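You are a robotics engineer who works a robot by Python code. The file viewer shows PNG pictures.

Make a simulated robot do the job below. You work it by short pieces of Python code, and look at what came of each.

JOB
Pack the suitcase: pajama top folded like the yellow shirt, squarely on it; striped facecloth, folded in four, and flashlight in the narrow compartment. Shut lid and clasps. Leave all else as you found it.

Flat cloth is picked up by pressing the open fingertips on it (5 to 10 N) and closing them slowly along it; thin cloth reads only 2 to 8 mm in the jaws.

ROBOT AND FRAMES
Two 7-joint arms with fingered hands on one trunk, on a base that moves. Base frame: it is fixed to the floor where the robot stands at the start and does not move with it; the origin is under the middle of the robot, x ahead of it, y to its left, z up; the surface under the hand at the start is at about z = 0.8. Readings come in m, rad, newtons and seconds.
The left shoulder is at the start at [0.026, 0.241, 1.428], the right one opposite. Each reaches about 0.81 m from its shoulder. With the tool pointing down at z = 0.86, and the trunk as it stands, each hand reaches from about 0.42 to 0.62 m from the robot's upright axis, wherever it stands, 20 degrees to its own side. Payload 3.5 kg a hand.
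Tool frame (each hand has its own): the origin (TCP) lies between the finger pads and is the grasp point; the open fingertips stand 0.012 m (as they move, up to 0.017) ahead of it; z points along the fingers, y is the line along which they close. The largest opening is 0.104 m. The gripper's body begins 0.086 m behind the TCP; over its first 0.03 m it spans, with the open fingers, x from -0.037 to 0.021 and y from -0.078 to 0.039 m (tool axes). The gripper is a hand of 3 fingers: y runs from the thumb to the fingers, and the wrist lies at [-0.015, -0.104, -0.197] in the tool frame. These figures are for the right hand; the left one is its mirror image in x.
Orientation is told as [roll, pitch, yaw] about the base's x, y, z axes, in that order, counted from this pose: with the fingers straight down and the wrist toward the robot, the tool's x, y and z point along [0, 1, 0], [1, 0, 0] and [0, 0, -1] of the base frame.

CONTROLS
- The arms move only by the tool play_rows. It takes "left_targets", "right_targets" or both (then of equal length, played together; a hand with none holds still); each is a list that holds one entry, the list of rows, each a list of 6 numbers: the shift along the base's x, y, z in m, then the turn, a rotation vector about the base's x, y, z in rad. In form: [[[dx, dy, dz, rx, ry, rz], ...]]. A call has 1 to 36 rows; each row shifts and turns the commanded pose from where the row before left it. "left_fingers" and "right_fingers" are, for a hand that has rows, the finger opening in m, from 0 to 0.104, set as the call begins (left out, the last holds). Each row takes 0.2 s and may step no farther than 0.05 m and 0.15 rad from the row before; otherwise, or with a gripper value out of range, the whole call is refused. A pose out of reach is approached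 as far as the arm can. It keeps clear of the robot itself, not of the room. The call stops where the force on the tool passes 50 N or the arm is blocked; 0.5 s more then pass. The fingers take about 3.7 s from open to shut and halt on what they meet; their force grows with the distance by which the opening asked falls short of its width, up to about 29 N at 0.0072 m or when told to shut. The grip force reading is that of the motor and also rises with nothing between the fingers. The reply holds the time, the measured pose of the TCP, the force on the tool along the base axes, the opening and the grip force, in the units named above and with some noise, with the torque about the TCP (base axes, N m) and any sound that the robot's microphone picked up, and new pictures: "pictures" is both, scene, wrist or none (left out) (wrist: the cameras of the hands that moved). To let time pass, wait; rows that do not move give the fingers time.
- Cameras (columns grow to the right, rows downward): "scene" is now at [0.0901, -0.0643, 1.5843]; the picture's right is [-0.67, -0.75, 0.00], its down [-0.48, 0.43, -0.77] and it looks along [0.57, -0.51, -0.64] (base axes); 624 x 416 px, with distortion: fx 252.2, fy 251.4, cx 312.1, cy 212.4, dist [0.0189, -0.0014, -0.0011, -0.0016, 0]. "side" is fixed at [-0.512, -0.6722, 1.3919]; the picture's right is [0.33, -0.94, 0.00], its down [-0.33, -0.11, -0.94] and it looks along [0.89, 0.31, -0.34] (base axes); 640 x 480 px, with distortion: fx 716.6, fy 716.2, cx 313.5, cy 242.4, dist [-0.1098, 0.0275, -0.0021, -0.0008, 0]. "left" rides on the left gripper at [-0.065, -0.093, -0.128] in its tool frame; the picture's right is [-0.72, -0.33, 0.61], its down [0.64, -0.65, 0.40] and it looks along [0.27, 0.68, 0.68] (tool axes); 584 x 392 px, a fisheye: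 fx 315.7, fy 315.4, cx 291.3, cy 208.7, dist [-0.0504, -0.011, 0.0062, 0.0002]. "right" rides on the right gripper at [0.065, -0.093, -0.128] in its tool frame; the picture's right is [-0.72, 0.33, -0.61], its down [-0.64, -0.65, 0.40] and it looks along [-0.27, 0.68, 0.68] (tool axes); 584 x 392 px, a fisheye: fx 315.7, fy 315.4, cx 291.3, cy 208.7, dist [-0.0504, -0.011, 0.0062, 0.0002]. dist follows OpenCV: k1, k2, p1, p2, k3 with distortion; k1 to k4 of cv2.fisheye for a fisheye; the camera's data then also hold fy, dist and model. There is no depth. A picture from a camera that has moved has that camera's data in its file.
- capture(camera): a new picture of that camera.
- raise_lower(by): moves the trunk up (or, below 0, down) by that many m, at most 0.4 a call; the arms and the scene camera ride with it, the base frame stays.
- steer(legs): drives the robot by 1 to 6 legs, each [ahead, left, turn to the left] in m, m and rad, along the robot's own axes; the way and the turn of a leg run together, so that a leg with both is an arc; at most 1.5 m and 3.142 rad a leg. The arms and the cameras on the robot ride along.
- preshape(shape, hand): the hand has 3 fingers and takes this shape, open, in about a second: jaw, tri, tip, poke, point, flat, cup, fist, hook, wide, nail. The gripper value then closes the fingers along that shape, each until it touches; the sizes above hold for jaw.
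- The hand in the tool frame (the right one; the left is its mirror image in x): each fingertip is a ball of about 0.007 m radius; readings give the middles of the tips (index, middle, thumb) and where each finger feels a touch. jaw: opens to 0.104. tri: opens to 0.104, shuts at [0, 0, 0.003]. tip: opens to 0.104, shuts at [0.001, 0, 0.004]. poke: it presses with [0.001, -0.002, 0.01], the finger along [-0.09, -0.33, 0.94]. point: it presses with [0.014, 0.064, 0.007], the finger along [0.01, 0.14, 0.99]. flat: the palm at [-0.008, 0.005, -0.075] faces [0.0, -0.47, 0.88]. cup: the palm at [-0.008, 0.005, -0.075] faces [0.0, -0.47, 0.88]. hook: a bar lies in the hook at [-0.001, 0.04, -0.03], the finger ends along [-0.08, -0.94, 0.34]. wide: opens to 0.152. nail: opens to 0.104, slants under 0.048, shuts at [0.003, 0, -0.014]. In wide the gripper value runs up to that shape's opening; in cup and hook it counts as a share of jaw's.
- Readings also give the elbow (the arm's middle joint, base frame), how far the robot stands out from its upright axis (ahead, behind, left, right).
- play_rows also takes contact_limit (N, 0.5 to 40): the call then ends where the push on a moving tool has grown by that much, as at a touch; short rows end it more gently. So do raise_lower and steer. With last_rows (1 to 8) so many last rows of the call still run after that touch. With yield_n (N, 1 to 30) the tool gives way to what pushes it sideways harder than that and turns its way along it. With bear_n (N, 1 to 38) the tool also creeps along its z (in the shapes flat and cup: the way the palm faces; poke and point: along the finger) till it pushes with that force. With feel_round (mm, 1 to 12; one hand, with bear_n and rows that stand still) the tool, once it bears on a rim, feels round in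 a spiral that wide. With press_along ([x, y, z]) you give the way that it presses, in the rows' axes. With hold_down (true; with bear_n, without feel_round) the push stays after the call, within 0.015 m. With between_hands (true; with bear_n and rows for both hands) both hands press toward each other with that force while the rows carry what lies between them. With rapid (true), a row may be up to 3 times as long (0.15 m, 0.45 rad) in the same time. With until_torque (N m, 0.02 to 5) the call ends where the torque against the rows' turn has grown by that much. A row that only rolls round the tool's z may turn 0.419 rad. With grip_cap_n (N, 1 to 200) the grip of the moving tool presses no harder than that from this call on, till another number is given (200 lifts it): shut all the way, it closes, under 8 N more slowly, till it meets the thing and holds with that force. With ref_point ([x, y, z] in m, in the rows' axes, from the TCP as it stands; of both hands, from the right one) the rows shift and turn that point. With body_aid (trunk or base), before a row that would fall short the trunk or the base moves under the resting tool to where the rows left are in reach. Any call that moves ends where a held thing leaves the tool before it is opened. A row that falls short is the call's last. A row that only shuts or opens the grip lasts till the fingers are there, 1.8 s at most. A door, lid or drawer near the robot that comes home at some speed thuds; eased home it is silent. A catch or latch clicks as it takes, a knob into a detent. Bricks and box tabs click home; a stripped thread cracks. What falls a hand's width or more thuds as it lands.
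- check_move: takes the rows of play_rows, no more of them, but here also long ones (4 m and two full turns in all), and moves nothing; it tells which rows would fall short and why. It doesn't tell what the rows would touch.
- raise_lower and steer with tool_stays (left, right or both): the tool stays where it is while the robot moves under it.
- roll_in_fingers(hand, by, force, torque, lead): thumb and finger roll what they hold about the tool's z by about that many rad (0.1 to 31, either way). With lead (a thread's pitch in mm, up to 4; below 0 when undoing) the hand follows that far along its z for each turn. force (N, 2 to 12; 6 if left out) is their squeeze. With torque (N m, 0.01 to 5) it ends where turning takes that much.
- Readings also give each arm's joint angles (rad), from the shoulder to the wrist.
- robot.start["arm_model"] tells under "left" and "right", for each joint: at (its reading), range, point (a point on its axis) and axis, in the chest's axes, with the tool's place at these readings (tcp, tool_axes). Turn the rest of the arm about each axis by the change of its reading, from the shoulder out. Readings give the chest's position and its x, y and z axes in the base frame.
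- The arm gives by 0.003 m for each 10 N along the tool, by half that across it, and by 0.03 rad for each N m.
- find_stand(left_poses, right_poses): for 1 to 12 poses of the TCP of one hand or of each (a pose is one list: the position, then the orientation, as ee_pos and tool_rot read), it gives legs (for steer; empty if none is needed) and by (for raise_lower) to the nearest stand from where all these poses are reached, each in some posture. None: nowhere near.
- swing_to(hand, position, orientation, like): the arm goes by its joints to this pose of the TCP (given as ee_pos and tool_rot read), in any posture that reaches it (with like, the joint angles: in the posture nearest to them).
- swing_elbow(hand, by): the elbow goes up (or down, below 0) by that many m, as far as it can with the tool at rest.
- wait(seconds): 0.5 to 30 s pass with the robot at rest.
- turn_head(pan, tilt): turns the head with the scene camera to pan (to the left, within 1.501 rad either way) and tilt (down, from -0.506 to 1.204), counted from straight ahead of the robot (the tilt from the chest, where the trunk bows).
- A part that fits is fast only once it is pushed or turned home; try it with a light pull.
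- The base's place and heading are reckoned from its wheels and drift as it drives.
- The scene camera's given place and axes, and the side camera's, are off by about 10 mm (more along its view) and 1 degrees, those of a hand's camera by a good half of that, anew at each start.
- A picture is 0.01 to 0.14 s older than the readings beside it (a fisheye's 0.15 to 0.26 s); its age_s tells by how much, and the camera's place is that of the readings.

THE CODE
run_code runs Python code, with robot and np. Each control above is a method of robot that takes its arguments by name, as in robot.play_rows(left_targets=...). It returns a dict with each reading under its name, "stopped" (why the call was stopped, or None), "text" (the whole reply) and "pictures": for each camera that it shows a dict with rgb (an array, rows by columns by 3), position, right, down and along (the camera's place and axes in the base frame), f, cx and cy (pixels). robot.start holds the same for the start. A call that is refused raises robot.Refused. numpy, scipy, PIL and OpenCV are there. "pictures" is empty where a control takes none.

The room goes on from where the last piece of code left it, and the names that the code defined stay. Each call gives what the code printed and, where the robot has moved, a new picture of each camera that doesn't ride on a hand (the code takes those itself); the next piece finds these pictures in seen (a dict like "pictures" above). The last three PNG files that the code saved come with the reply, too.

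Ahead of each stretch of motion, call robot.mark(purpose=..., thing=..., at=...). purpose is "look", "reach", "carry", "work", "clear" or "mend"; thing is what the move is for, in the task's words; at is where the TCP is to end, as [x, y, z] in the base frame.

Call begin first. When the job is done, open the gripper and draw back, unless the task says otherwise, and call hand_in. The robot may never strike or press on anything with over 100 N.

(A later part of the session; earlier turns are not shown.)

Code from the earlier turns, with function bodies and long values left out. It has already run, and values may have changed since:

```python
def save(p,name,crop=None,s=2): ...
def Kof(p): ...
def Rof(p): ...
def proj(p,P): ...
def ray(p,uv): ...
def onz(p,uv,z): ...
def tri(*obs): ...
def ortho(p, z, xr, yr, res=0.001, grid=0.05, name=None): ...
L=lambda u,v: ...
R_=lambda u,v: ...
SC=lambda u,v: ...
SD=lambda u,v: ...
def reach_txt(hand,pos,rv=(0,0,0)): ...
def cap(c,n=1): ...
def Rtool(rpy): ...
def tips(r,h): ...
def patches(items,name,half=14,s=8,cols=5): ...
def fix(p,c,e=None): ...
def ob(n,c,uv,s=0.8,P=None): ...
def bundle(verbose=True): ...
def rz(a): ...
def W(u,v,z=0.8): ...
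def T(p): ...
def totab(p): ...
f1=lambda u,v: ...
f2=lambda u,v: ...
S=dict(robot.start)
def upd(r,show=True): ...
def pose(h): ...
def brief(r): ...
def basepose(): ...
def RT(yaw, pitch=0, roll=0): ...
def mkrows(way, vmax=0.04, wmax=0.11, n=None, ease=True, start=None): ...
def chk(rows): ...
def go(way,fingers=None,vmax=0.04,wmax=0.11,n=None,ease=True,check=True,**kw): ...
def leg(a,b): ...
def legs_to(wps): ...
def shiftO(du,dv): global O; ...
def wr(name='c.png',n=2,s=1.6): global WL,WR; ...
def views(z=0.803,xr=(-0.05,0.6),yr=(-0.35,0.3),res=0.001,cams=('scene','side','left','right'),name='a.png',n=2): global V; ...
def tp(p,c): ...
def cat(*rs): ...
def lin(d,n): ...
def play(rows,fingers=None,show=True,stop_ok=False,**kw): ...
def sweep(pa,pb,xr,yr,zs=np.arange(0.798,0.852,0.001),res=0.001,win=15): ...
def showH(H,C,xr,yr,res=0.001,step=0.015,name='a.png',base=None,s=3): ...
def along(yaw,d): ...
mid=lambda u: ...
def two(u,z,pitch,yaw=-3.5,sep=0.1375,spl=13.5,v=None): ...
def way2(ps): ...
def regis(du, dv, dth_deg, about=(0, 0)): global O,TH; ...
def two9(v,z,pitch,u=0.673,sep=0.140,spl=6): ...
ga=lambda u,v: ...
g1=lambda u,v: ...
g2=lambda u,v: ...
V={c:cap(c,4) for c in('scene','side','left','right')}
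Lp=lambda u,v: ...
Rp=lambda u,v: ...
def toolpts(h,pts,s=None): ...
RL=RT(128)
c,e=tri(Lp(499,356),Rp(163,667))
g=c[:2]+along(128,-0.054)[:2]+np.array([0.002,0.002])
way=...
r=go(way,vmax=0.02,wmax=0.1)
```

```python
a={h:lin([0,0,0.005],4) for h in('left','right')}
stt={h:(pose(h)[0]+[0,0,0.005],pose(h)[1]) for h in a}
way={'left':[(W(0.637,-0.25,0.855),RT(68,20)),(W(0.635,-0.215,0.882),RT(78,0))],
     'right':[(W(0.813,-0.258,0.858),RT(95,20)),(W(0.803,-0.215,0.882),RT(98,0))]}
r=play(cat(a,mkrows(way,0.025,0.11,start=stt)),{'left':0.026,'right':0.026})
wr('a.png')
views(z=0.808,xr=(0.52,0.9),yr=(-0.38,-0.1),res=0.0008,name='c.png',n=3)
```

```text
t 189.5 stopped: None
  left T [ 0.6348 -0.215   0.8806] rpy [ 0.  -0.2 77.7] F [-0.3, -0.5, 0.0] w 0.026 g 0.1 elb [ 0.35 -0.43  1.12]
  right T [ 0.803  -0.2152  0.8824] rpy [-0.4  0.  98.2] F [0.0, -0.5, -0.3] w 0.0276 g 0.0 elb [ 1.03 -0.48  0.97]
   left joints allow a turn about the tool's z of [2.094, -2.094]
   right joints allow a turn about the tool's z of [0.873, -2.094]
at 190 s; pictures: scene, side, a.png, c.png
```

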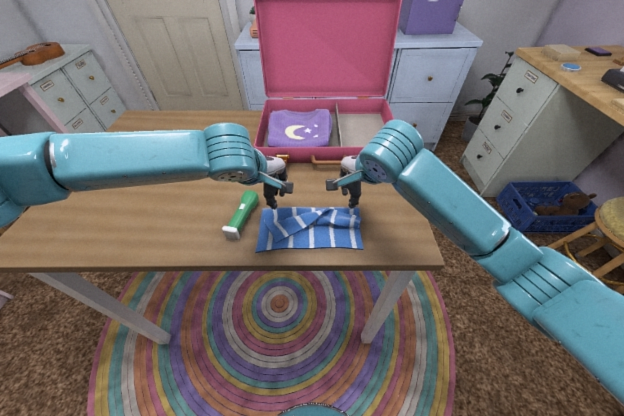

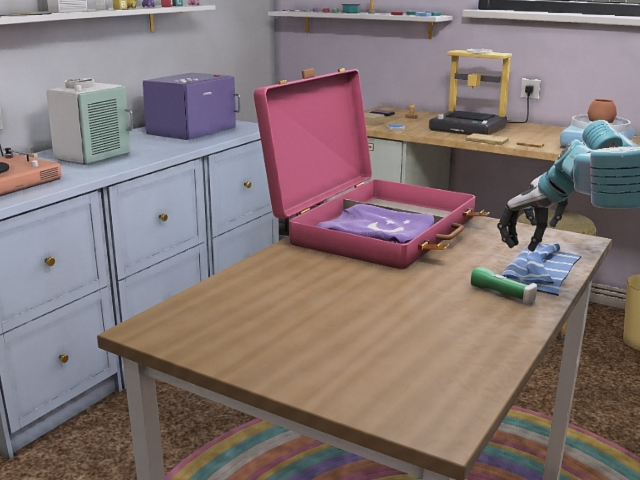

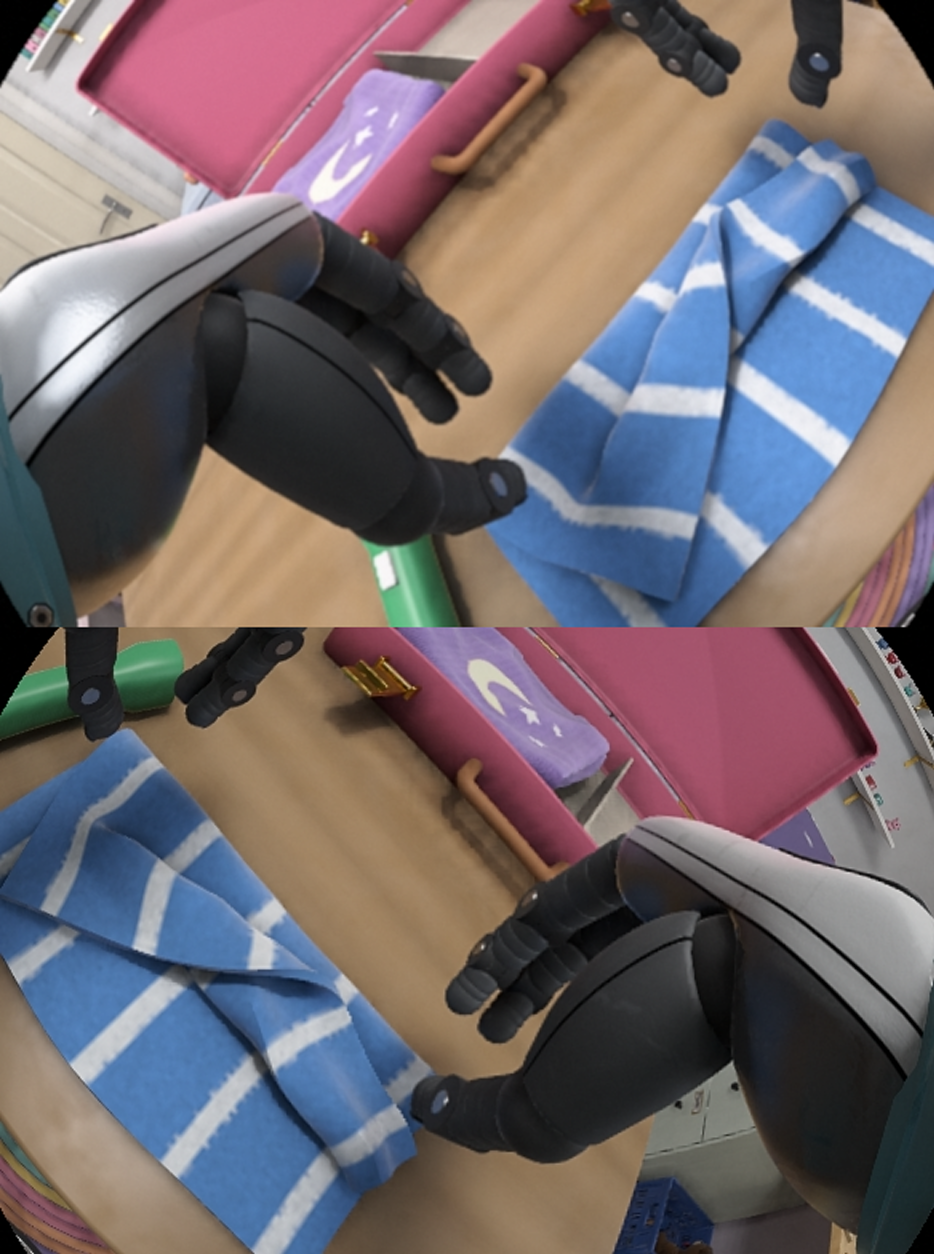

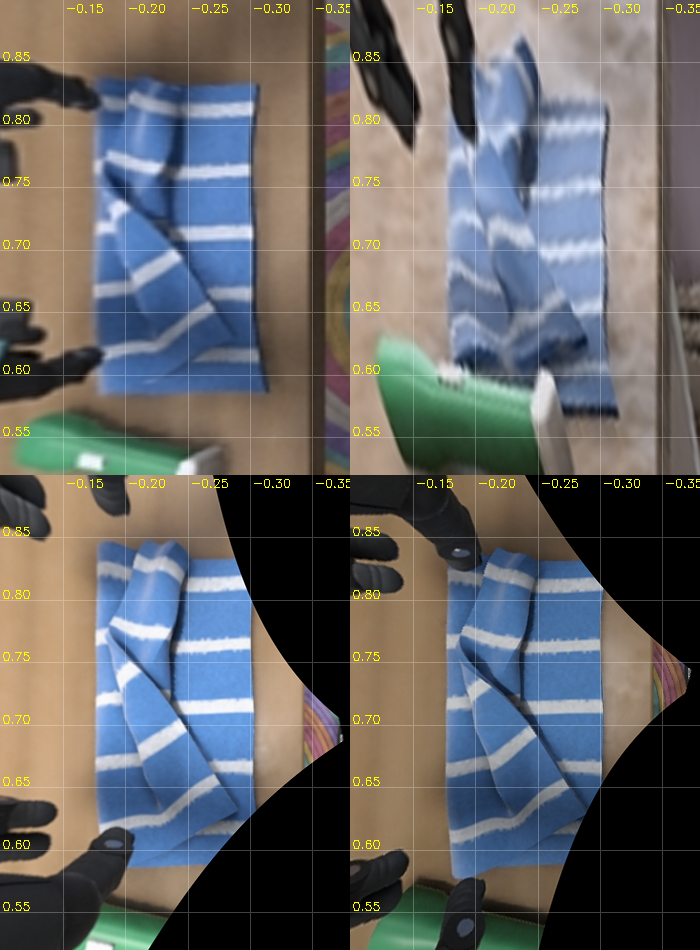

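```python
RL=RT(60);RR=RT(98)
l0=np.array([0.648,-0.207,0])
way={'left':[(W(*l0[:2],0.85),RL),(W(*l0[:2],0.8215),RL)],'right':[(W(0.806,-0.176,0.865),RR),(W(0.806,-0.176,0.826),RR)]}
r=go(way,{'left':0.012,'right':0.0},vmax=0.022,wmax=0.08)
wr('b.png')
rl=np.vstack([lin(along(60,-0.046),16)])
rr=mkrows({'right':[(W(0.807,-0.20,0.823),RR),(W(0.811,-0.25,0.8225),RR),(W(0.815,-0.298,0.823),RR)]},n=16)['right']
r=play({'left':rl,'right':rr},{'left':0.104})
wr('a.png')
views(z=0.808,xr=(0.52,0.9),yr=(-0.38,-0.1),res=0.0008,name='c.png',n=3)
```

```text
t 191.6 stopped: None
  left T [ 0.6482 -0.2072  0.8222] rpy [ 0.2 -0.1 60.3] F [0.1, -0.1, 0.7] w 0.0094 g 0.1 elb [ 0.35 -0.43  1.1 ]
  right T [ 0.8059 -0.1751  0.8255] rpy [ 0.1 -0.1 98.1] F [-0.4, 0.1, 0.3] w 0.0 g 2.8 elb [ 1.02 -0.48  0.96]
   left joints allow a turn about the tool's z of [0.349, -2.094]
   right joints allow a turn about the tool's z of [1.571, -1.571]
t 195.3 stopped: None
  left T [ 0.624  -0.2467  0.8223] rpy [ 0.2 -0.1 60.3] F [0.5, 0.5, -0.2] w 0.1026 g 0.0 elb [ 0.32 -0.45  1.1 ]
  right T [ 0.8151 -0.2978  0.8226] rpy [ 0.1 -0.1 97.7] F [-0.1, 0.0, 0.1] w 0.0 g 28.4 elb [ 1.07 -0.54  0.93]
   left joints allow a turn about the tool's z of [0.349, -2.793]
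   right joints allow a turn about the tool's z of [0.698, -3.84]
at 197 s; pictures: scene, side, b.png, a.png, c.png
```

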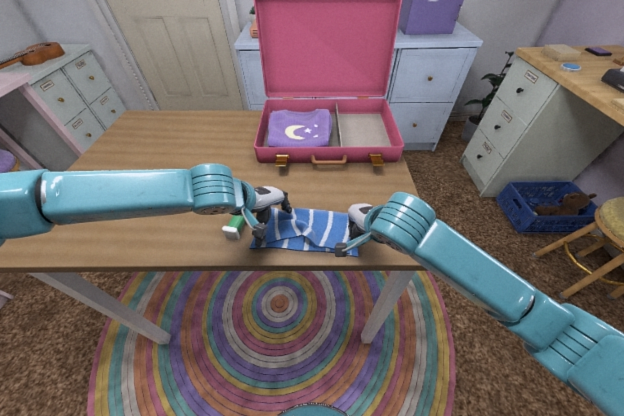

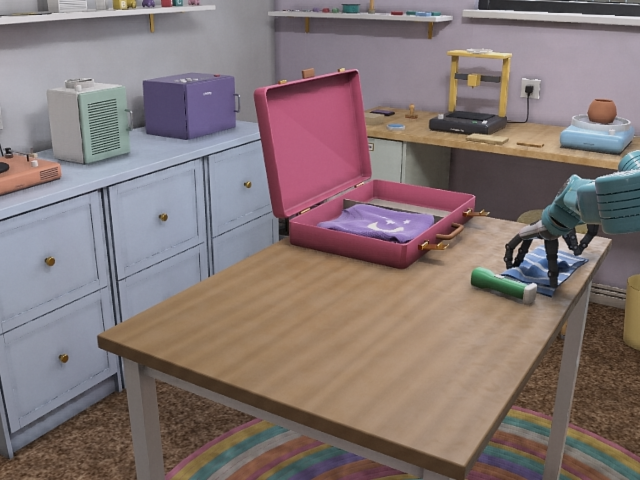

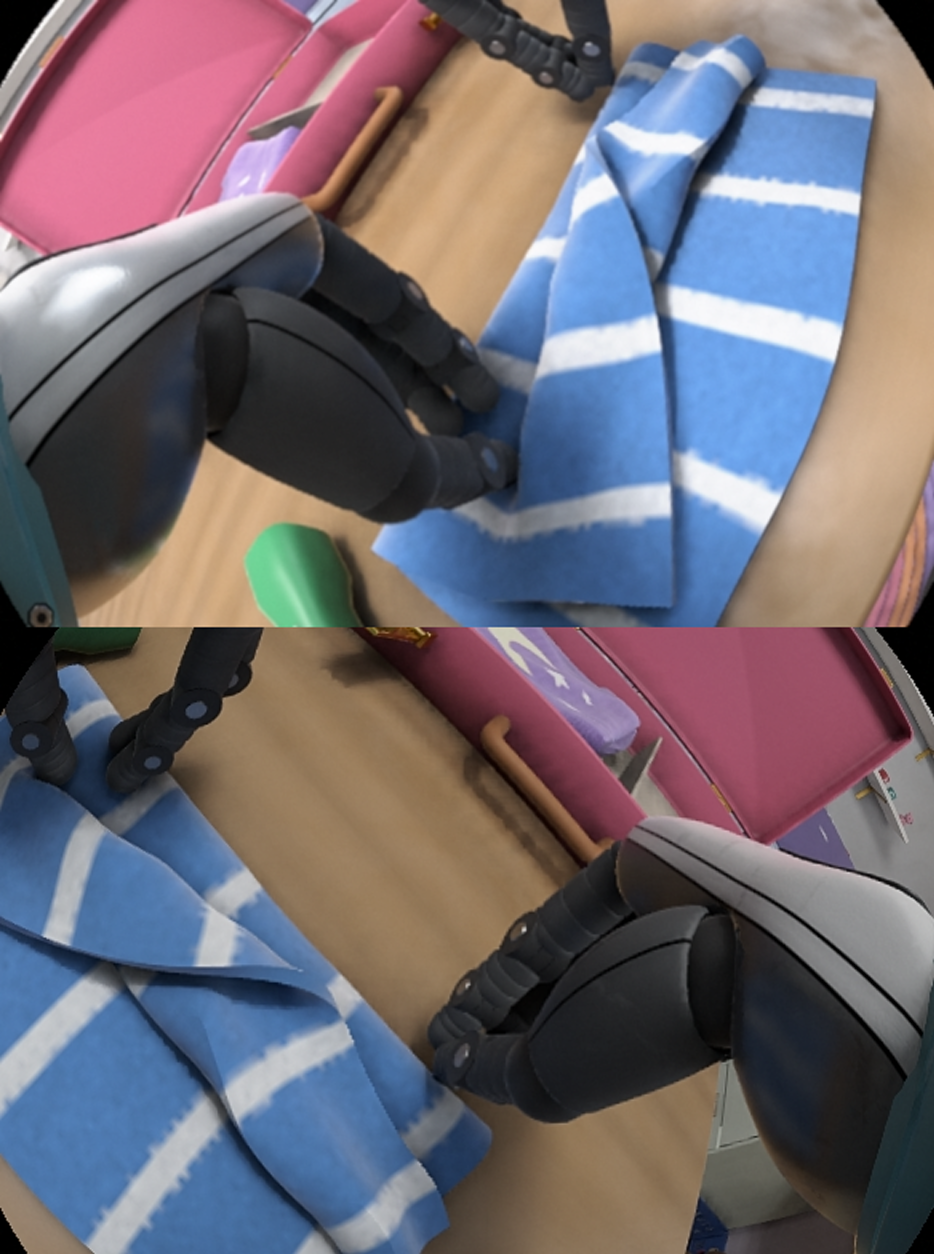

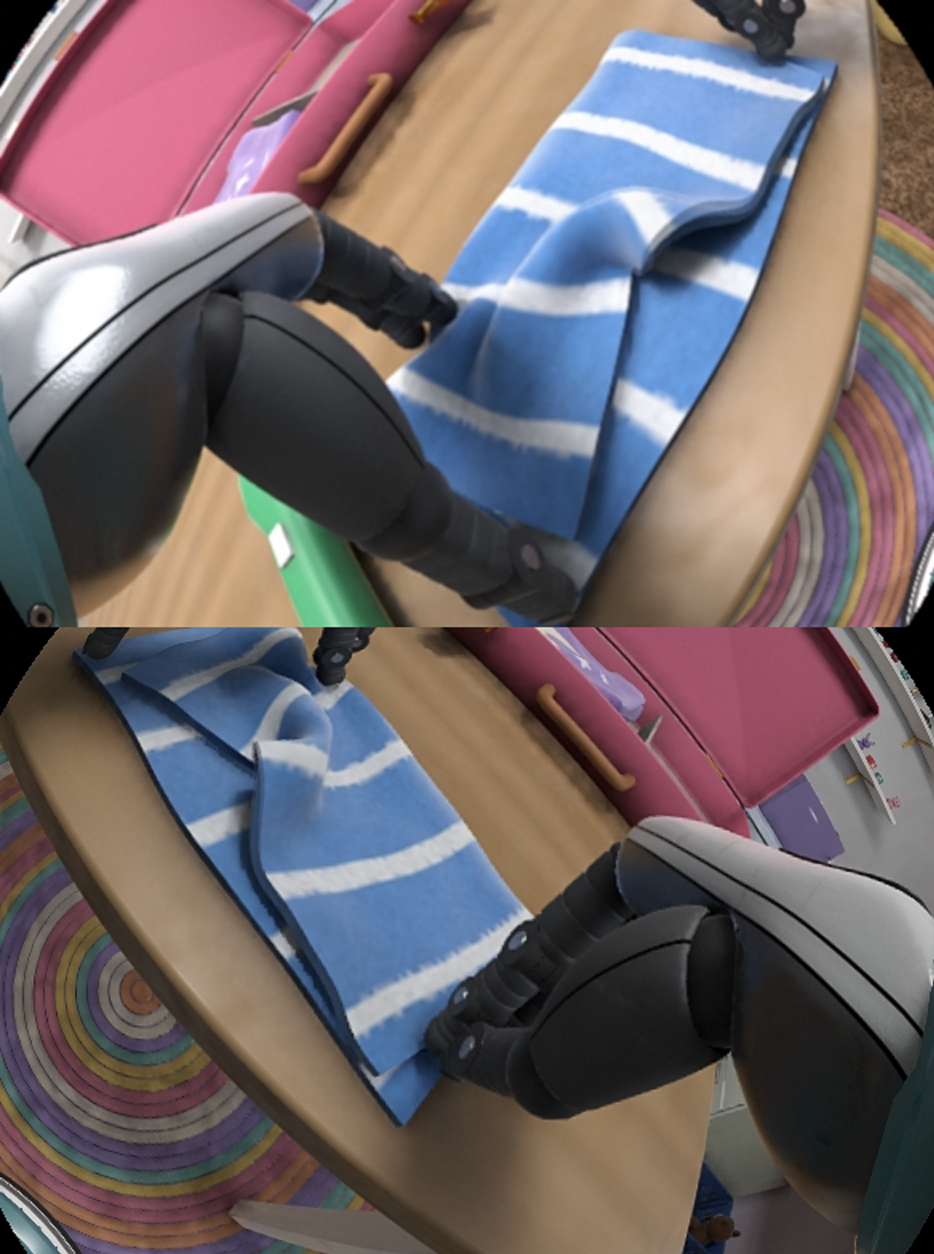

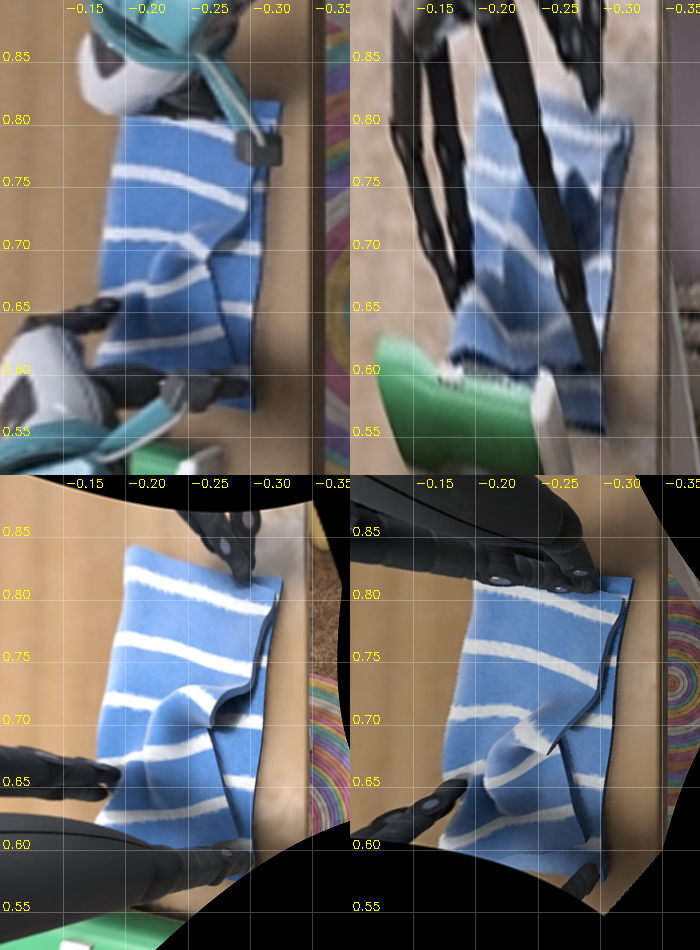

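```python
robot.mark(purpose='mend',thing='striped facecloth',at=W(0.803,-0.301,0.82).tolist())
RLp=RT(60,9); th=np.array(S['left_fingertips'][2])
def lt(u,v,z): return (W(u,v,z)-RLp@th,RLp)
way={'left':[lt(0.603,-0.29,0.838),lt(0.623,-0.270,0.836),lt(0.623,-0.270,0.8205)],
     'right':[(W(0.812,-0.298,0.84),RR),(W(0.786,-0.294,0.838),RR),(W(0.786,-0.294,0.8235),RR)]}
r=go(way,{'right':0.012},vmax=0.012)
Z=np.zeros((4,6)); r=play({'left':Z,'right':Z},bear_n=3)
for h in('left','right'): print(T(tips(r,h)).round(4))
wr('b.png')
views(z=0.808,xr=(0.52,0.9),yr=(-0.38,-0.1),res=0.0008,name='c.png',n=3)
```

```text
t 199.9 stopped: None
  left T [ 0.6546 -0.2188  0.8324] rpy [-0.1 -9.  59.7] F [0.2, 0.2, 0.6] w 0.1026 g 0.0 elb [ 0.33 -0.45  1.08]
  right T [ 0.7859 -0.2937  0.8242] rpy [ 0.1 -0.1 98.1] F [-0.1, 0.0, 0.1] w 0.011 g 0.0 elb [ 1.04 -0.53  0.93]
   left joints allow a turn about the tool's z of [0.349, -2.618]
   right joints allow a turn about the tool's z of [0.698, -3.84]
t 201.3 stopped: None
  left T [ 0.6543 -0.2186  0.8278] rpy [-0.1 -9.  59.7] F [0.4, 0.1, 0.6] w 0.1026 g 0.0 elb [ 0.33 -0.45  1.08]
  right T [ 0.7858 -0.2936  0.8198] rpy [ 0.1 -0.1 98.1] F [-0.2, -0.1, 1.7] w 0.0115 g 0.1 elb [ 1.04 -0.53  0.93]
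   left_mean force [0.52, 0.09, 0.38]
   right_mean force [-0.02, -0.09, 0.85]
   left joints allow a turn about the tool's z of [0.349, -2.618]
   right joints allow a turn about the tool's z of [0.698, -3.84]
[[ 0.6878 -0.1716  0.8335]
 [ 0.6747 -0.1613  0.8338]
 [ 0.6236 -0.2701  0.8155]]
[[ 0.7783 -0.2813  0.8163]
 [ 0.7945 -0.2799  0.815 ]
 [ 0.7889 -0.307   0.8167]]
at 201 s; pictures: scene, side, b.png, c.png
```

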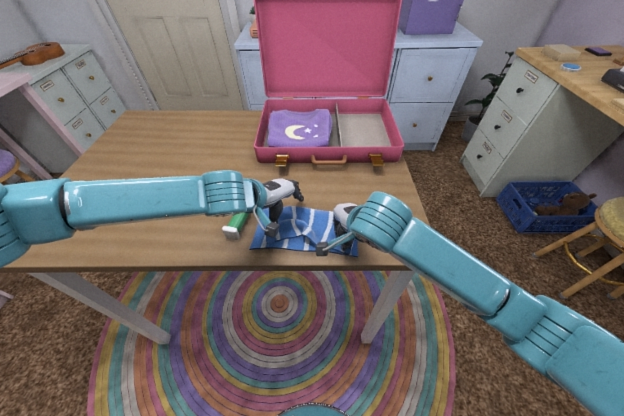

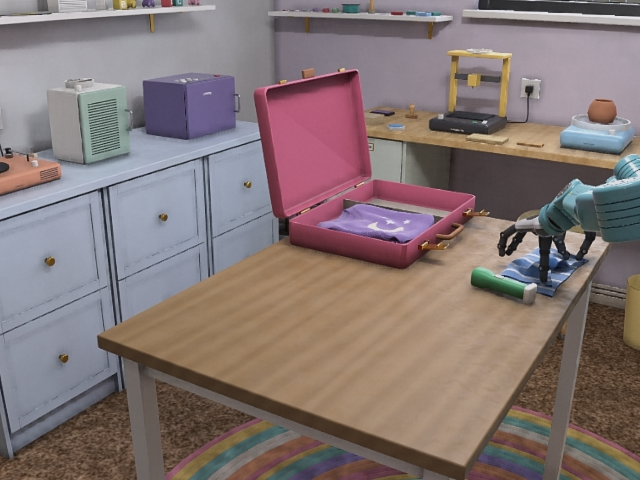

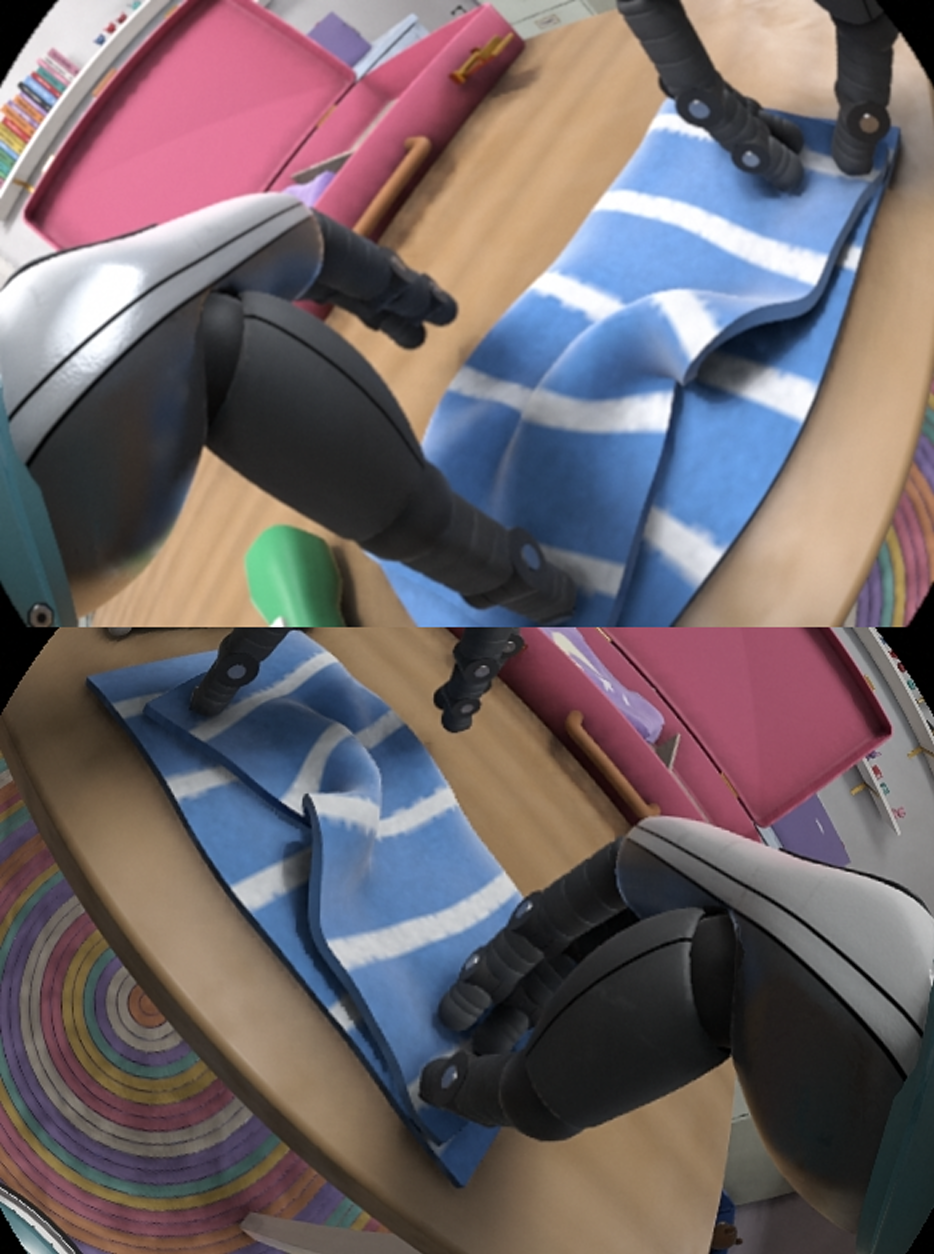

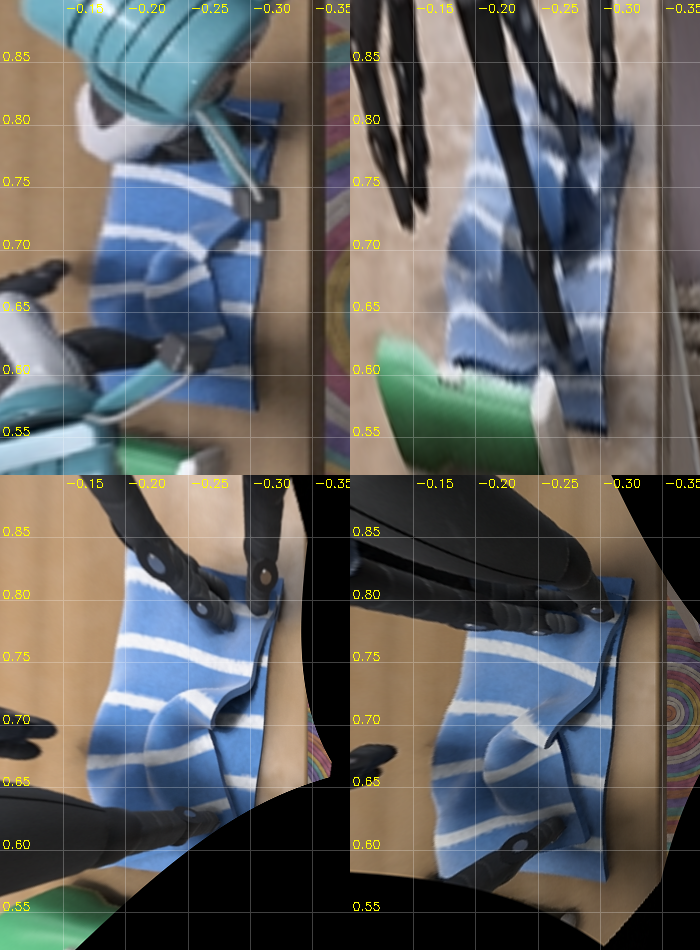

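```python
rows={'left':np.vstack([np.zeros((3,6)),lin([-0.031,-0.013,0],9)]),'right':np.vstack([np.zeros((3,6)),lin([0.017,-0.001,0],9)])}
r=play(rows,bear_n=3)
wr('b.png')
views(z=0.808,xr=(0.52,0.9),yr=(-0.38,-0.1),res=0.0008,name='c.png',n=3)
```

```text
t 204.3 stopped: None
  left T [ 0.6251 -0.2307  0.8231] rpy [-0.2 -8.9 59.9] F [2.7, 0.9, 3.9] w 0.1026 g 0.0 elb [ 0.31 -0.46  1.08]
  right T [ 0.8015 -0.2947  0.8188] rpy [ 0.2 -0.2 98.2] F [-3.4, 0.5, 3.0] w 0.012 g 0.2 elb [ 1.06 -0.54  0.93]
   left joints allow a turn about the tool's z of [0.349, -2.793]
   right joints allow a turn about the tool's z of [0.698, -3.84]
at 204 s; pictures: scene, side, b.png, c.png
```

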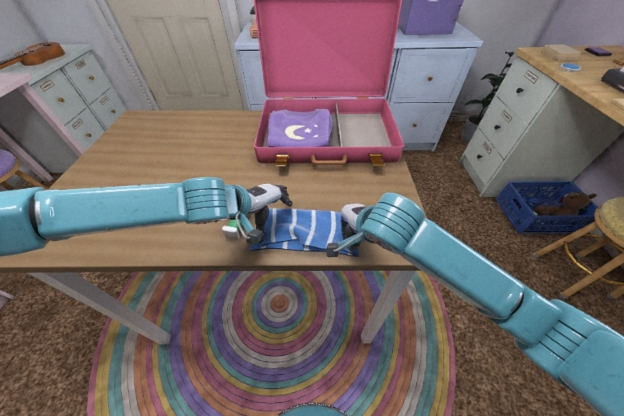

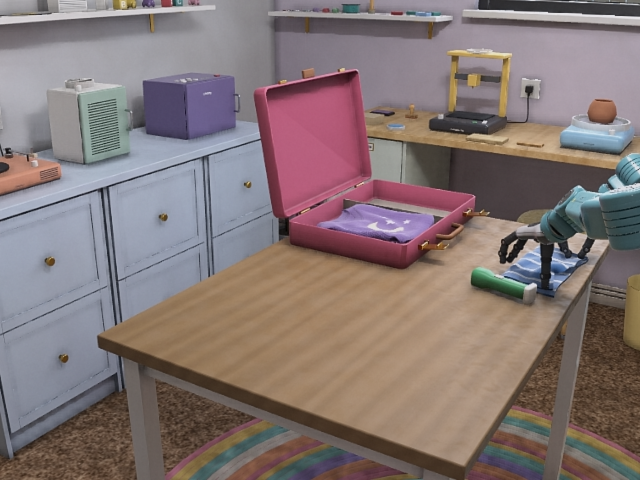

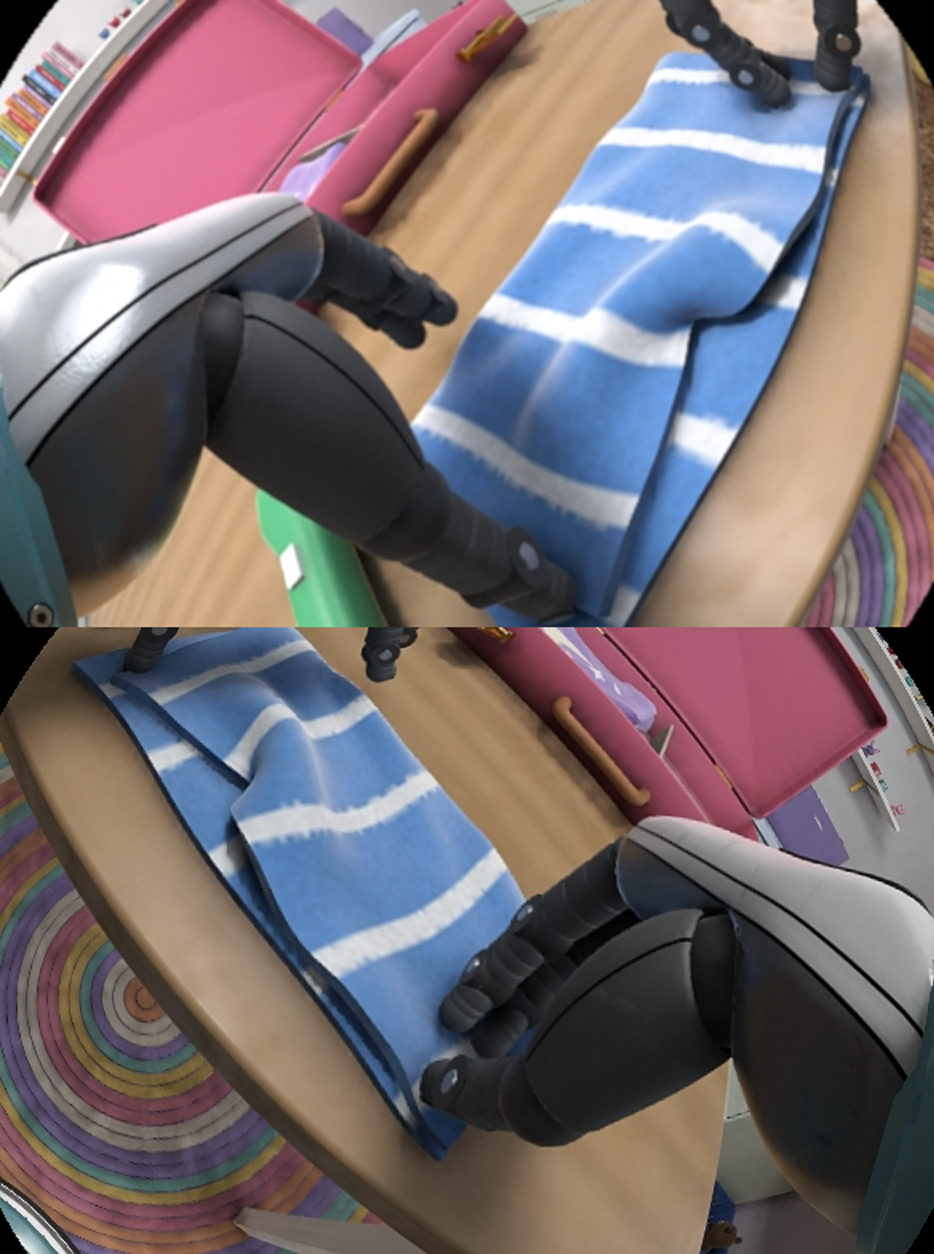

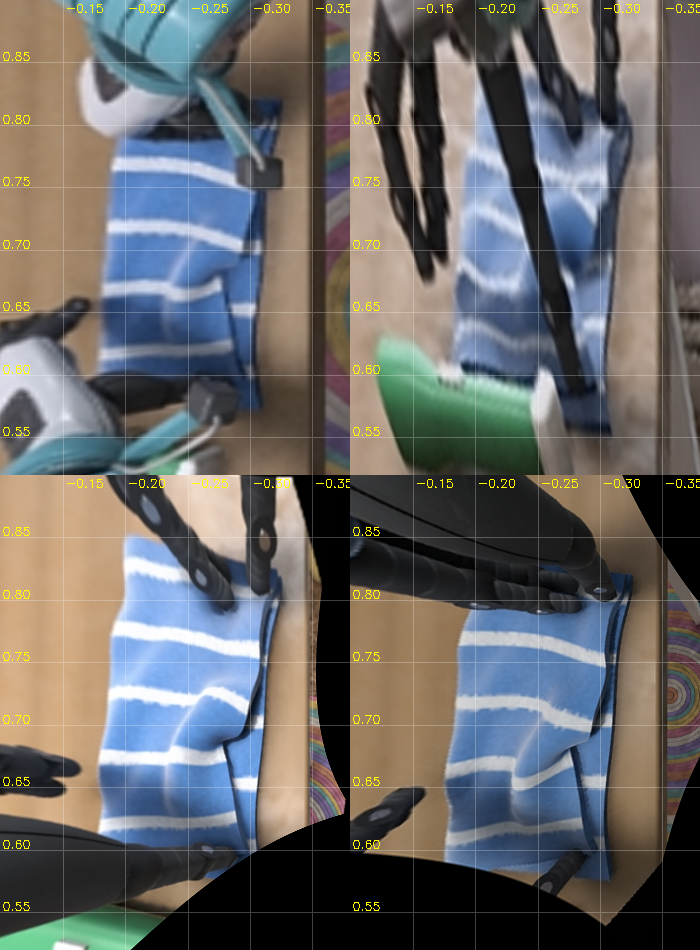

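```python
way={'left':[lt(0.597,-0.28,0.828),lt(0.626,-0.268,0.829),lt(0.626,-0.270,0.8175)]}
r=go(way,vmax=0.012)
r=play({'left':np.vstack([np.zeros((4,6)),lin([-0.033,-0.019,0],9)])},bear_n=3)
wr('b.png')
views(z=0.808,xr=(0.52,0.9),yr=(-0.38,-0.1),res=0.0008,name='c.png',n=3)
```

```text
t 206.6 stopped: None
  left T [ 0.6553 -0.2174  0.8285] rpy [-0.1 -9.  60.3] F [0.0, 0.4, 0.4] w 0.1026 g 0.0 elb [ 0.33 -0.45  1.07]
  right T [ 0.8023 -0.2947  0.8189] rpy [ 0.1 -0.2 98.1] F [-0.9, -0.2, 2.9] w 0.0117 g 0.0 elb [ 1.06 -0.54  0.93]
   left joints allow a turn about the tool's z of [0.349, -2.618]
t 209.8 stopped: None
  left T [ 0.6245 -0.2354  0.8229] rpy [-0.3 -8.8 60.5] F [4.9, -0.1, 4.2] w 0.1012 g 0.0 elb [ 0.3  -0.47  1.07]
  right T [ 0.8022 -0.2947  0.8185] rpy [ 0.1 -0.1 98.1] F [-2.1, 0.4, 1.9] w 0.0069 g 0.5 elb [ 1.06 -0.54  0.93]
   left joints allow a turn about the tool's z of [0.524, -2.618]
at 210 s; pictures: scene, side, b.png, c.png
```

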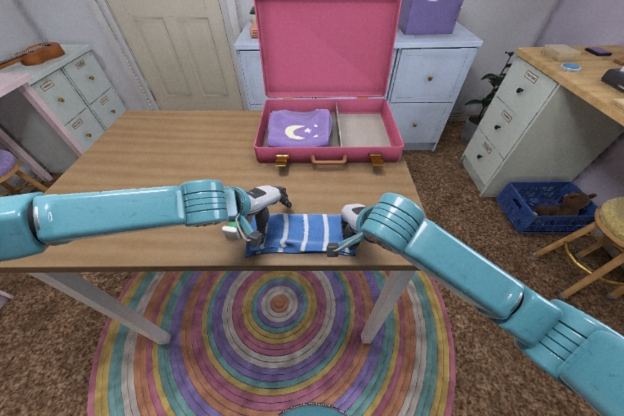

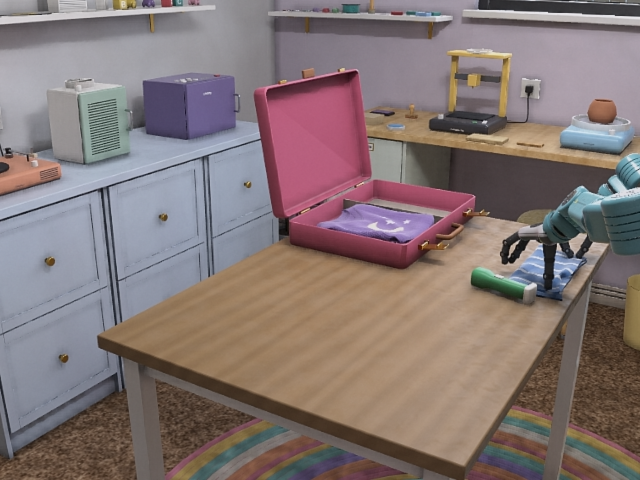

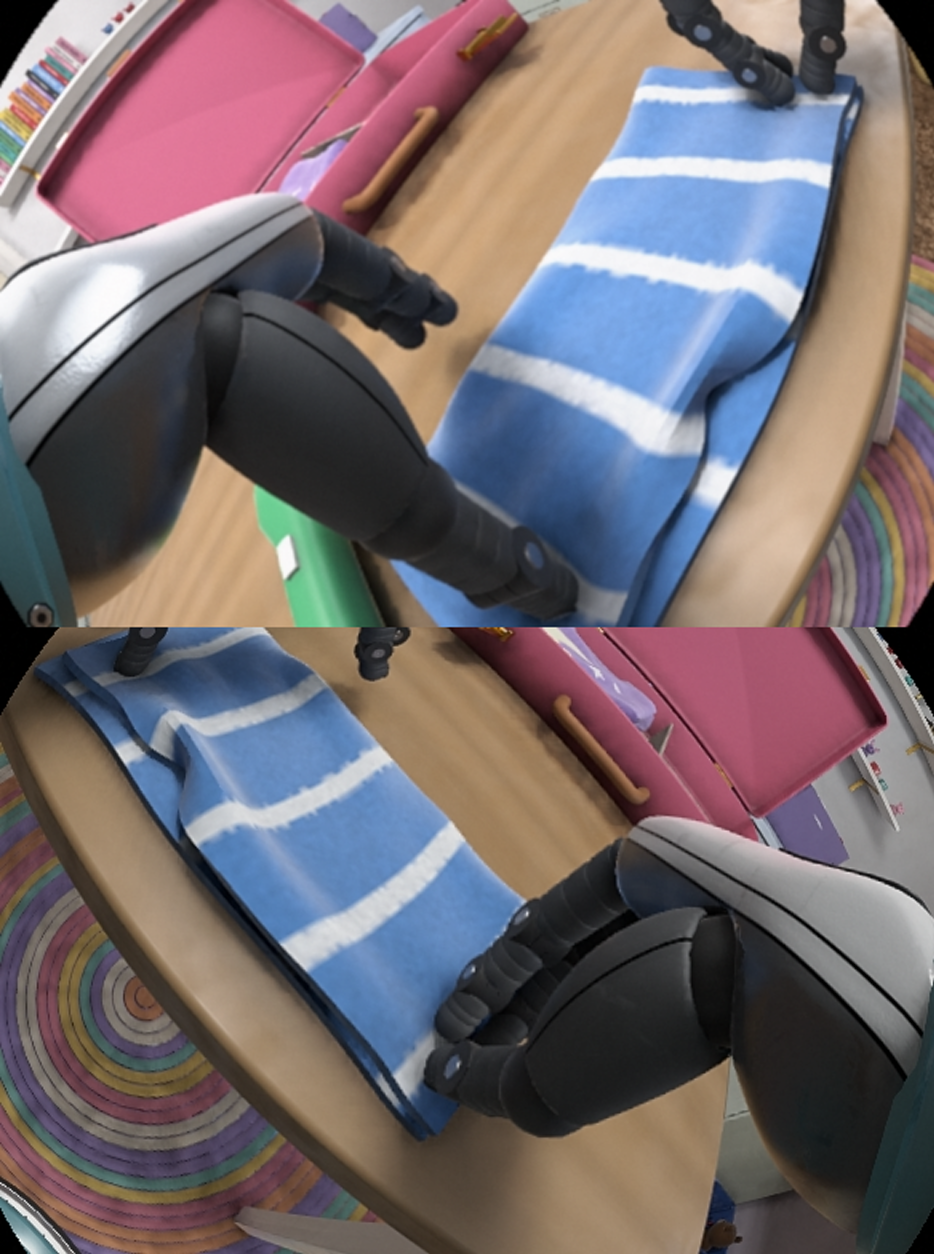

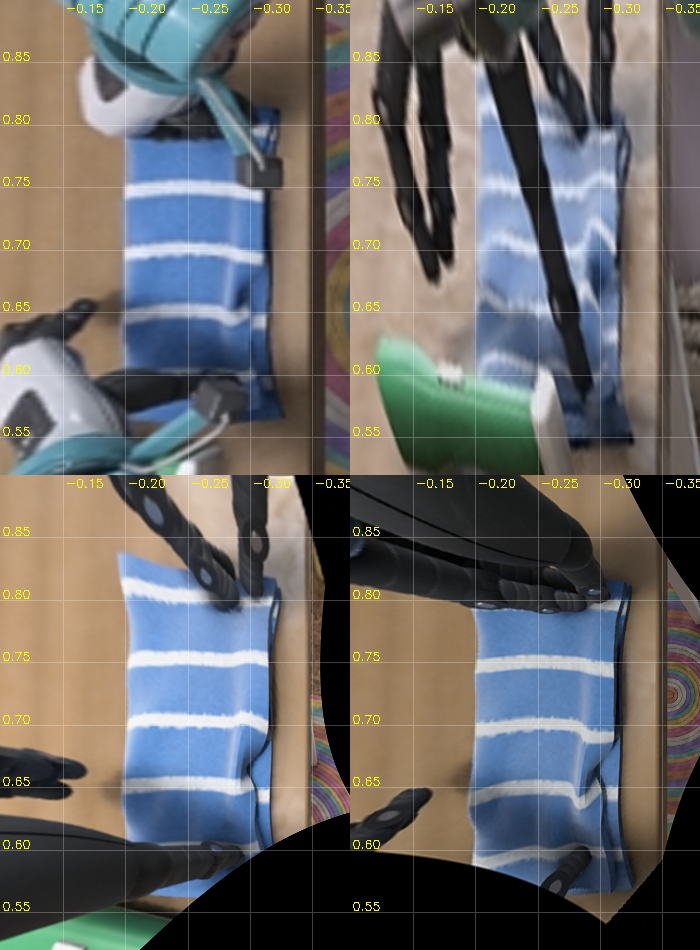

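```python
robot.mark(purpose='reach',thing='striped facecloth',at=W(0.689,-0.262,0.818).tolist())
pL=T(pose('left')[0]);pR=T(pose('right')[0])
way={'left':[(W(pL[0],pL[1],0.875),RT(60,9)),(W(0.53,-0.27,0.94),RT(72,15)),(W(0.43,-0.31,0.97),RT(85,20))],
     'right':[(W(pR[0],pR[1],0.865),RT(102)),(W(0.75,-0.275,0.895),RT(140)),(W(0.692,-0.262,0.88),RT(180))]}
rows=mkrows(way,0.03,0.13);print(len(rows['left']),chk(rows))
r=go(way,{'left':0.06,'right':0.056},vmax=0.03,wmax=0.13)
wr('b.png')
views(z=0.808,xr=(0.48,0.9),yr=(-0.38,-0.1),res=0.0008,name='c.png',n=3)
```

```text
15 every row is in reach
t 213.3 stopped: None
  left T [ 0.4284 -0.3099  0.9683] rpy [  0.4 -20.4  84.3] F [0.9, 0.0, -0.1] w 0.0591 g 0.1 elb [ 0.18 -0.64  1.14]
  right T [ 0.6927 -0.2623  0.8793] rpy [ -0.2   0.2 180. ] F [0.3, -0.3, 0.2] w 0.0547 g 0.1 elb [ 0.99 -0.44  1.01]
   left joints allow a turn about the tool's z of [4.189, -0.175]
   right joints allow a turn about the tool's z of [3.142, -0.873]
at 213 s; pictures: scene, side, b.png, c.png
```

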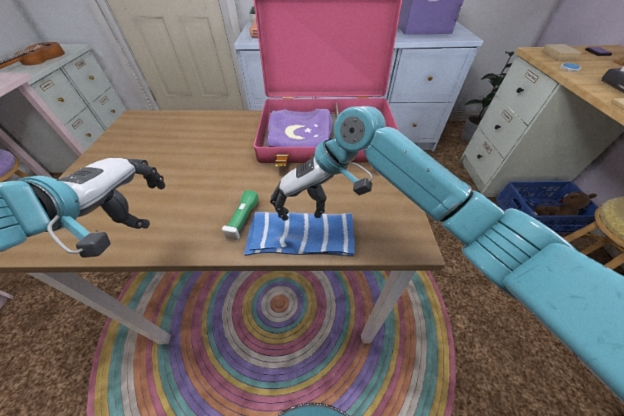

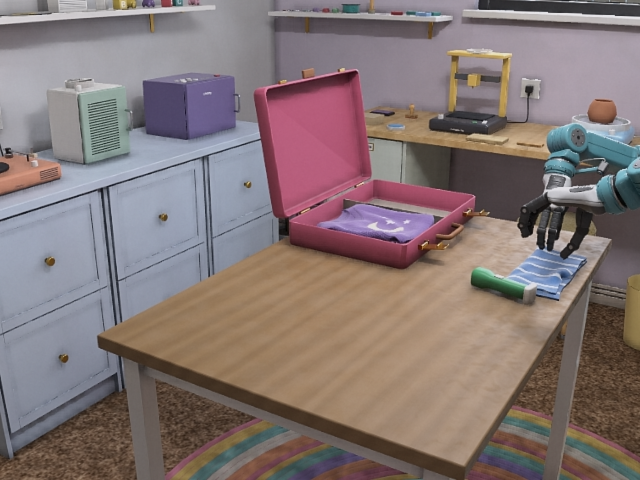

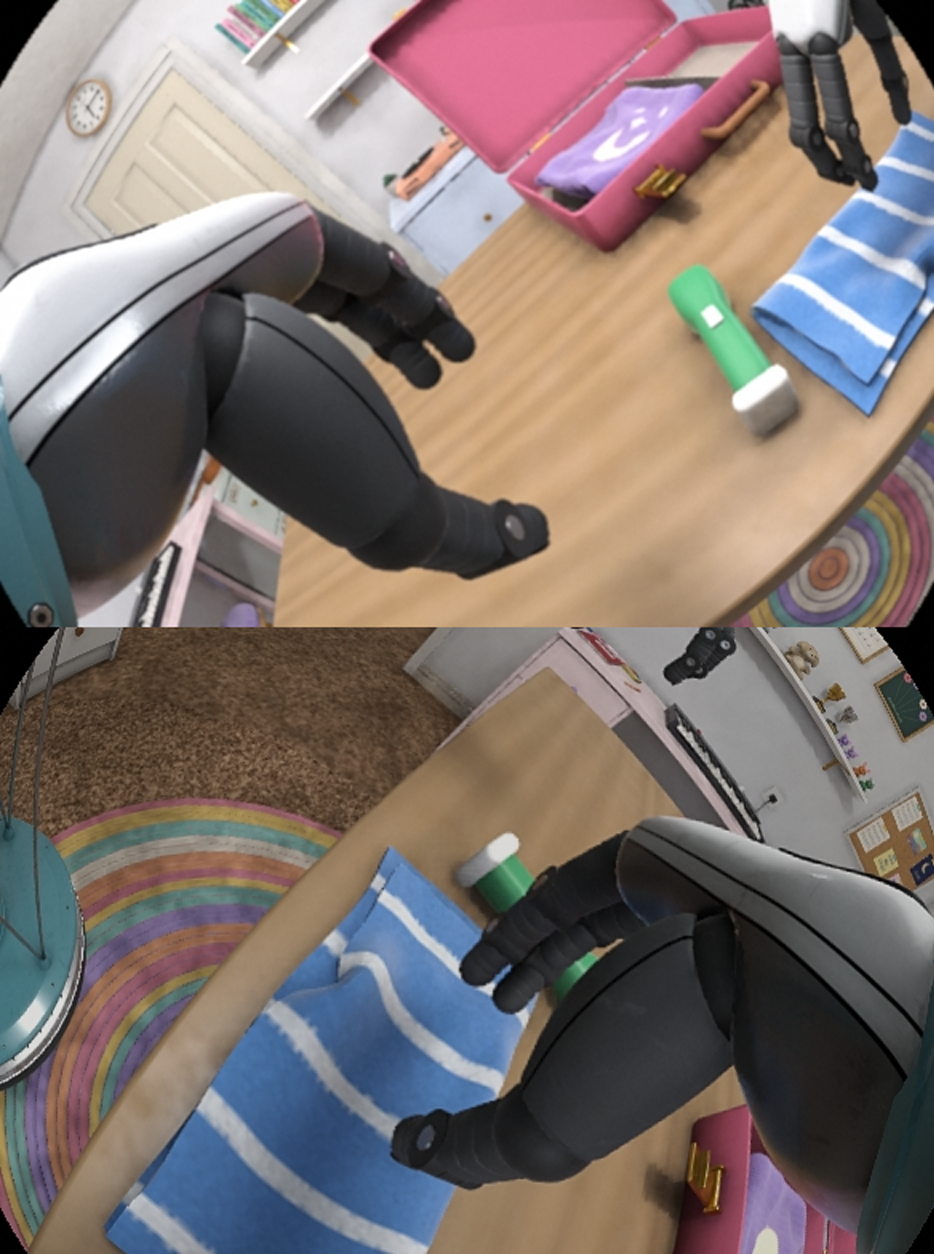

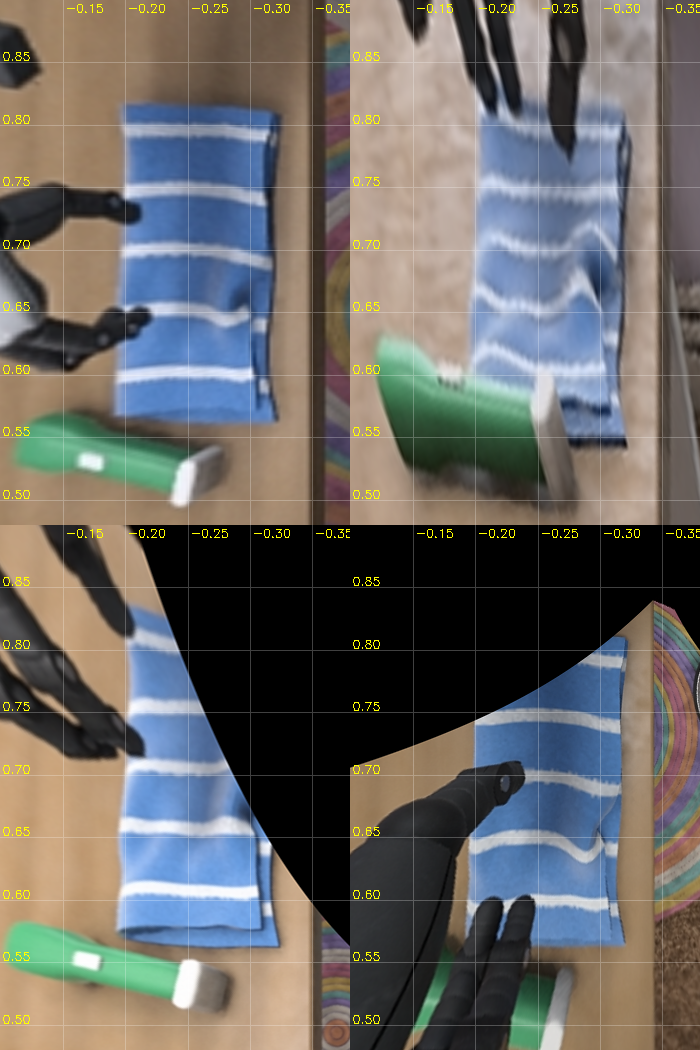

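```python
print(basepose(), pose('right'), pose('left'))
```

```text
[ 0.71173309 -0.78470098  1.57574678] (array([ 0.9937, -0.6998,  0.8793]), array([[-0.23340951, -0.9723718 ,  0.00361737],
       [-0.9723739 ,  0.23341826,  0.00221687],
       [-0.00299998, -0.003     , -0.999991  ]])) (array([ 0.7256, -0.6846,  0.9683]), array([[-0.94525573,  0.30797453,  0.10790407],
       [ 0.32626454,  0.88525704,  0.33146857],
       [ 0.00656104,  0.34852784, -0.93727547]]))
at 213 s; pictures: none, as the robot has not moved
```

```python
views(0.809,(0.45,1.05),(-0.36,0.1),0.001,name='a.png')
save(V['scene'],'b.png',s=2)
wr('c.png')
```

```text
at 213 s; pictures: a.png, b.png, c.png
```

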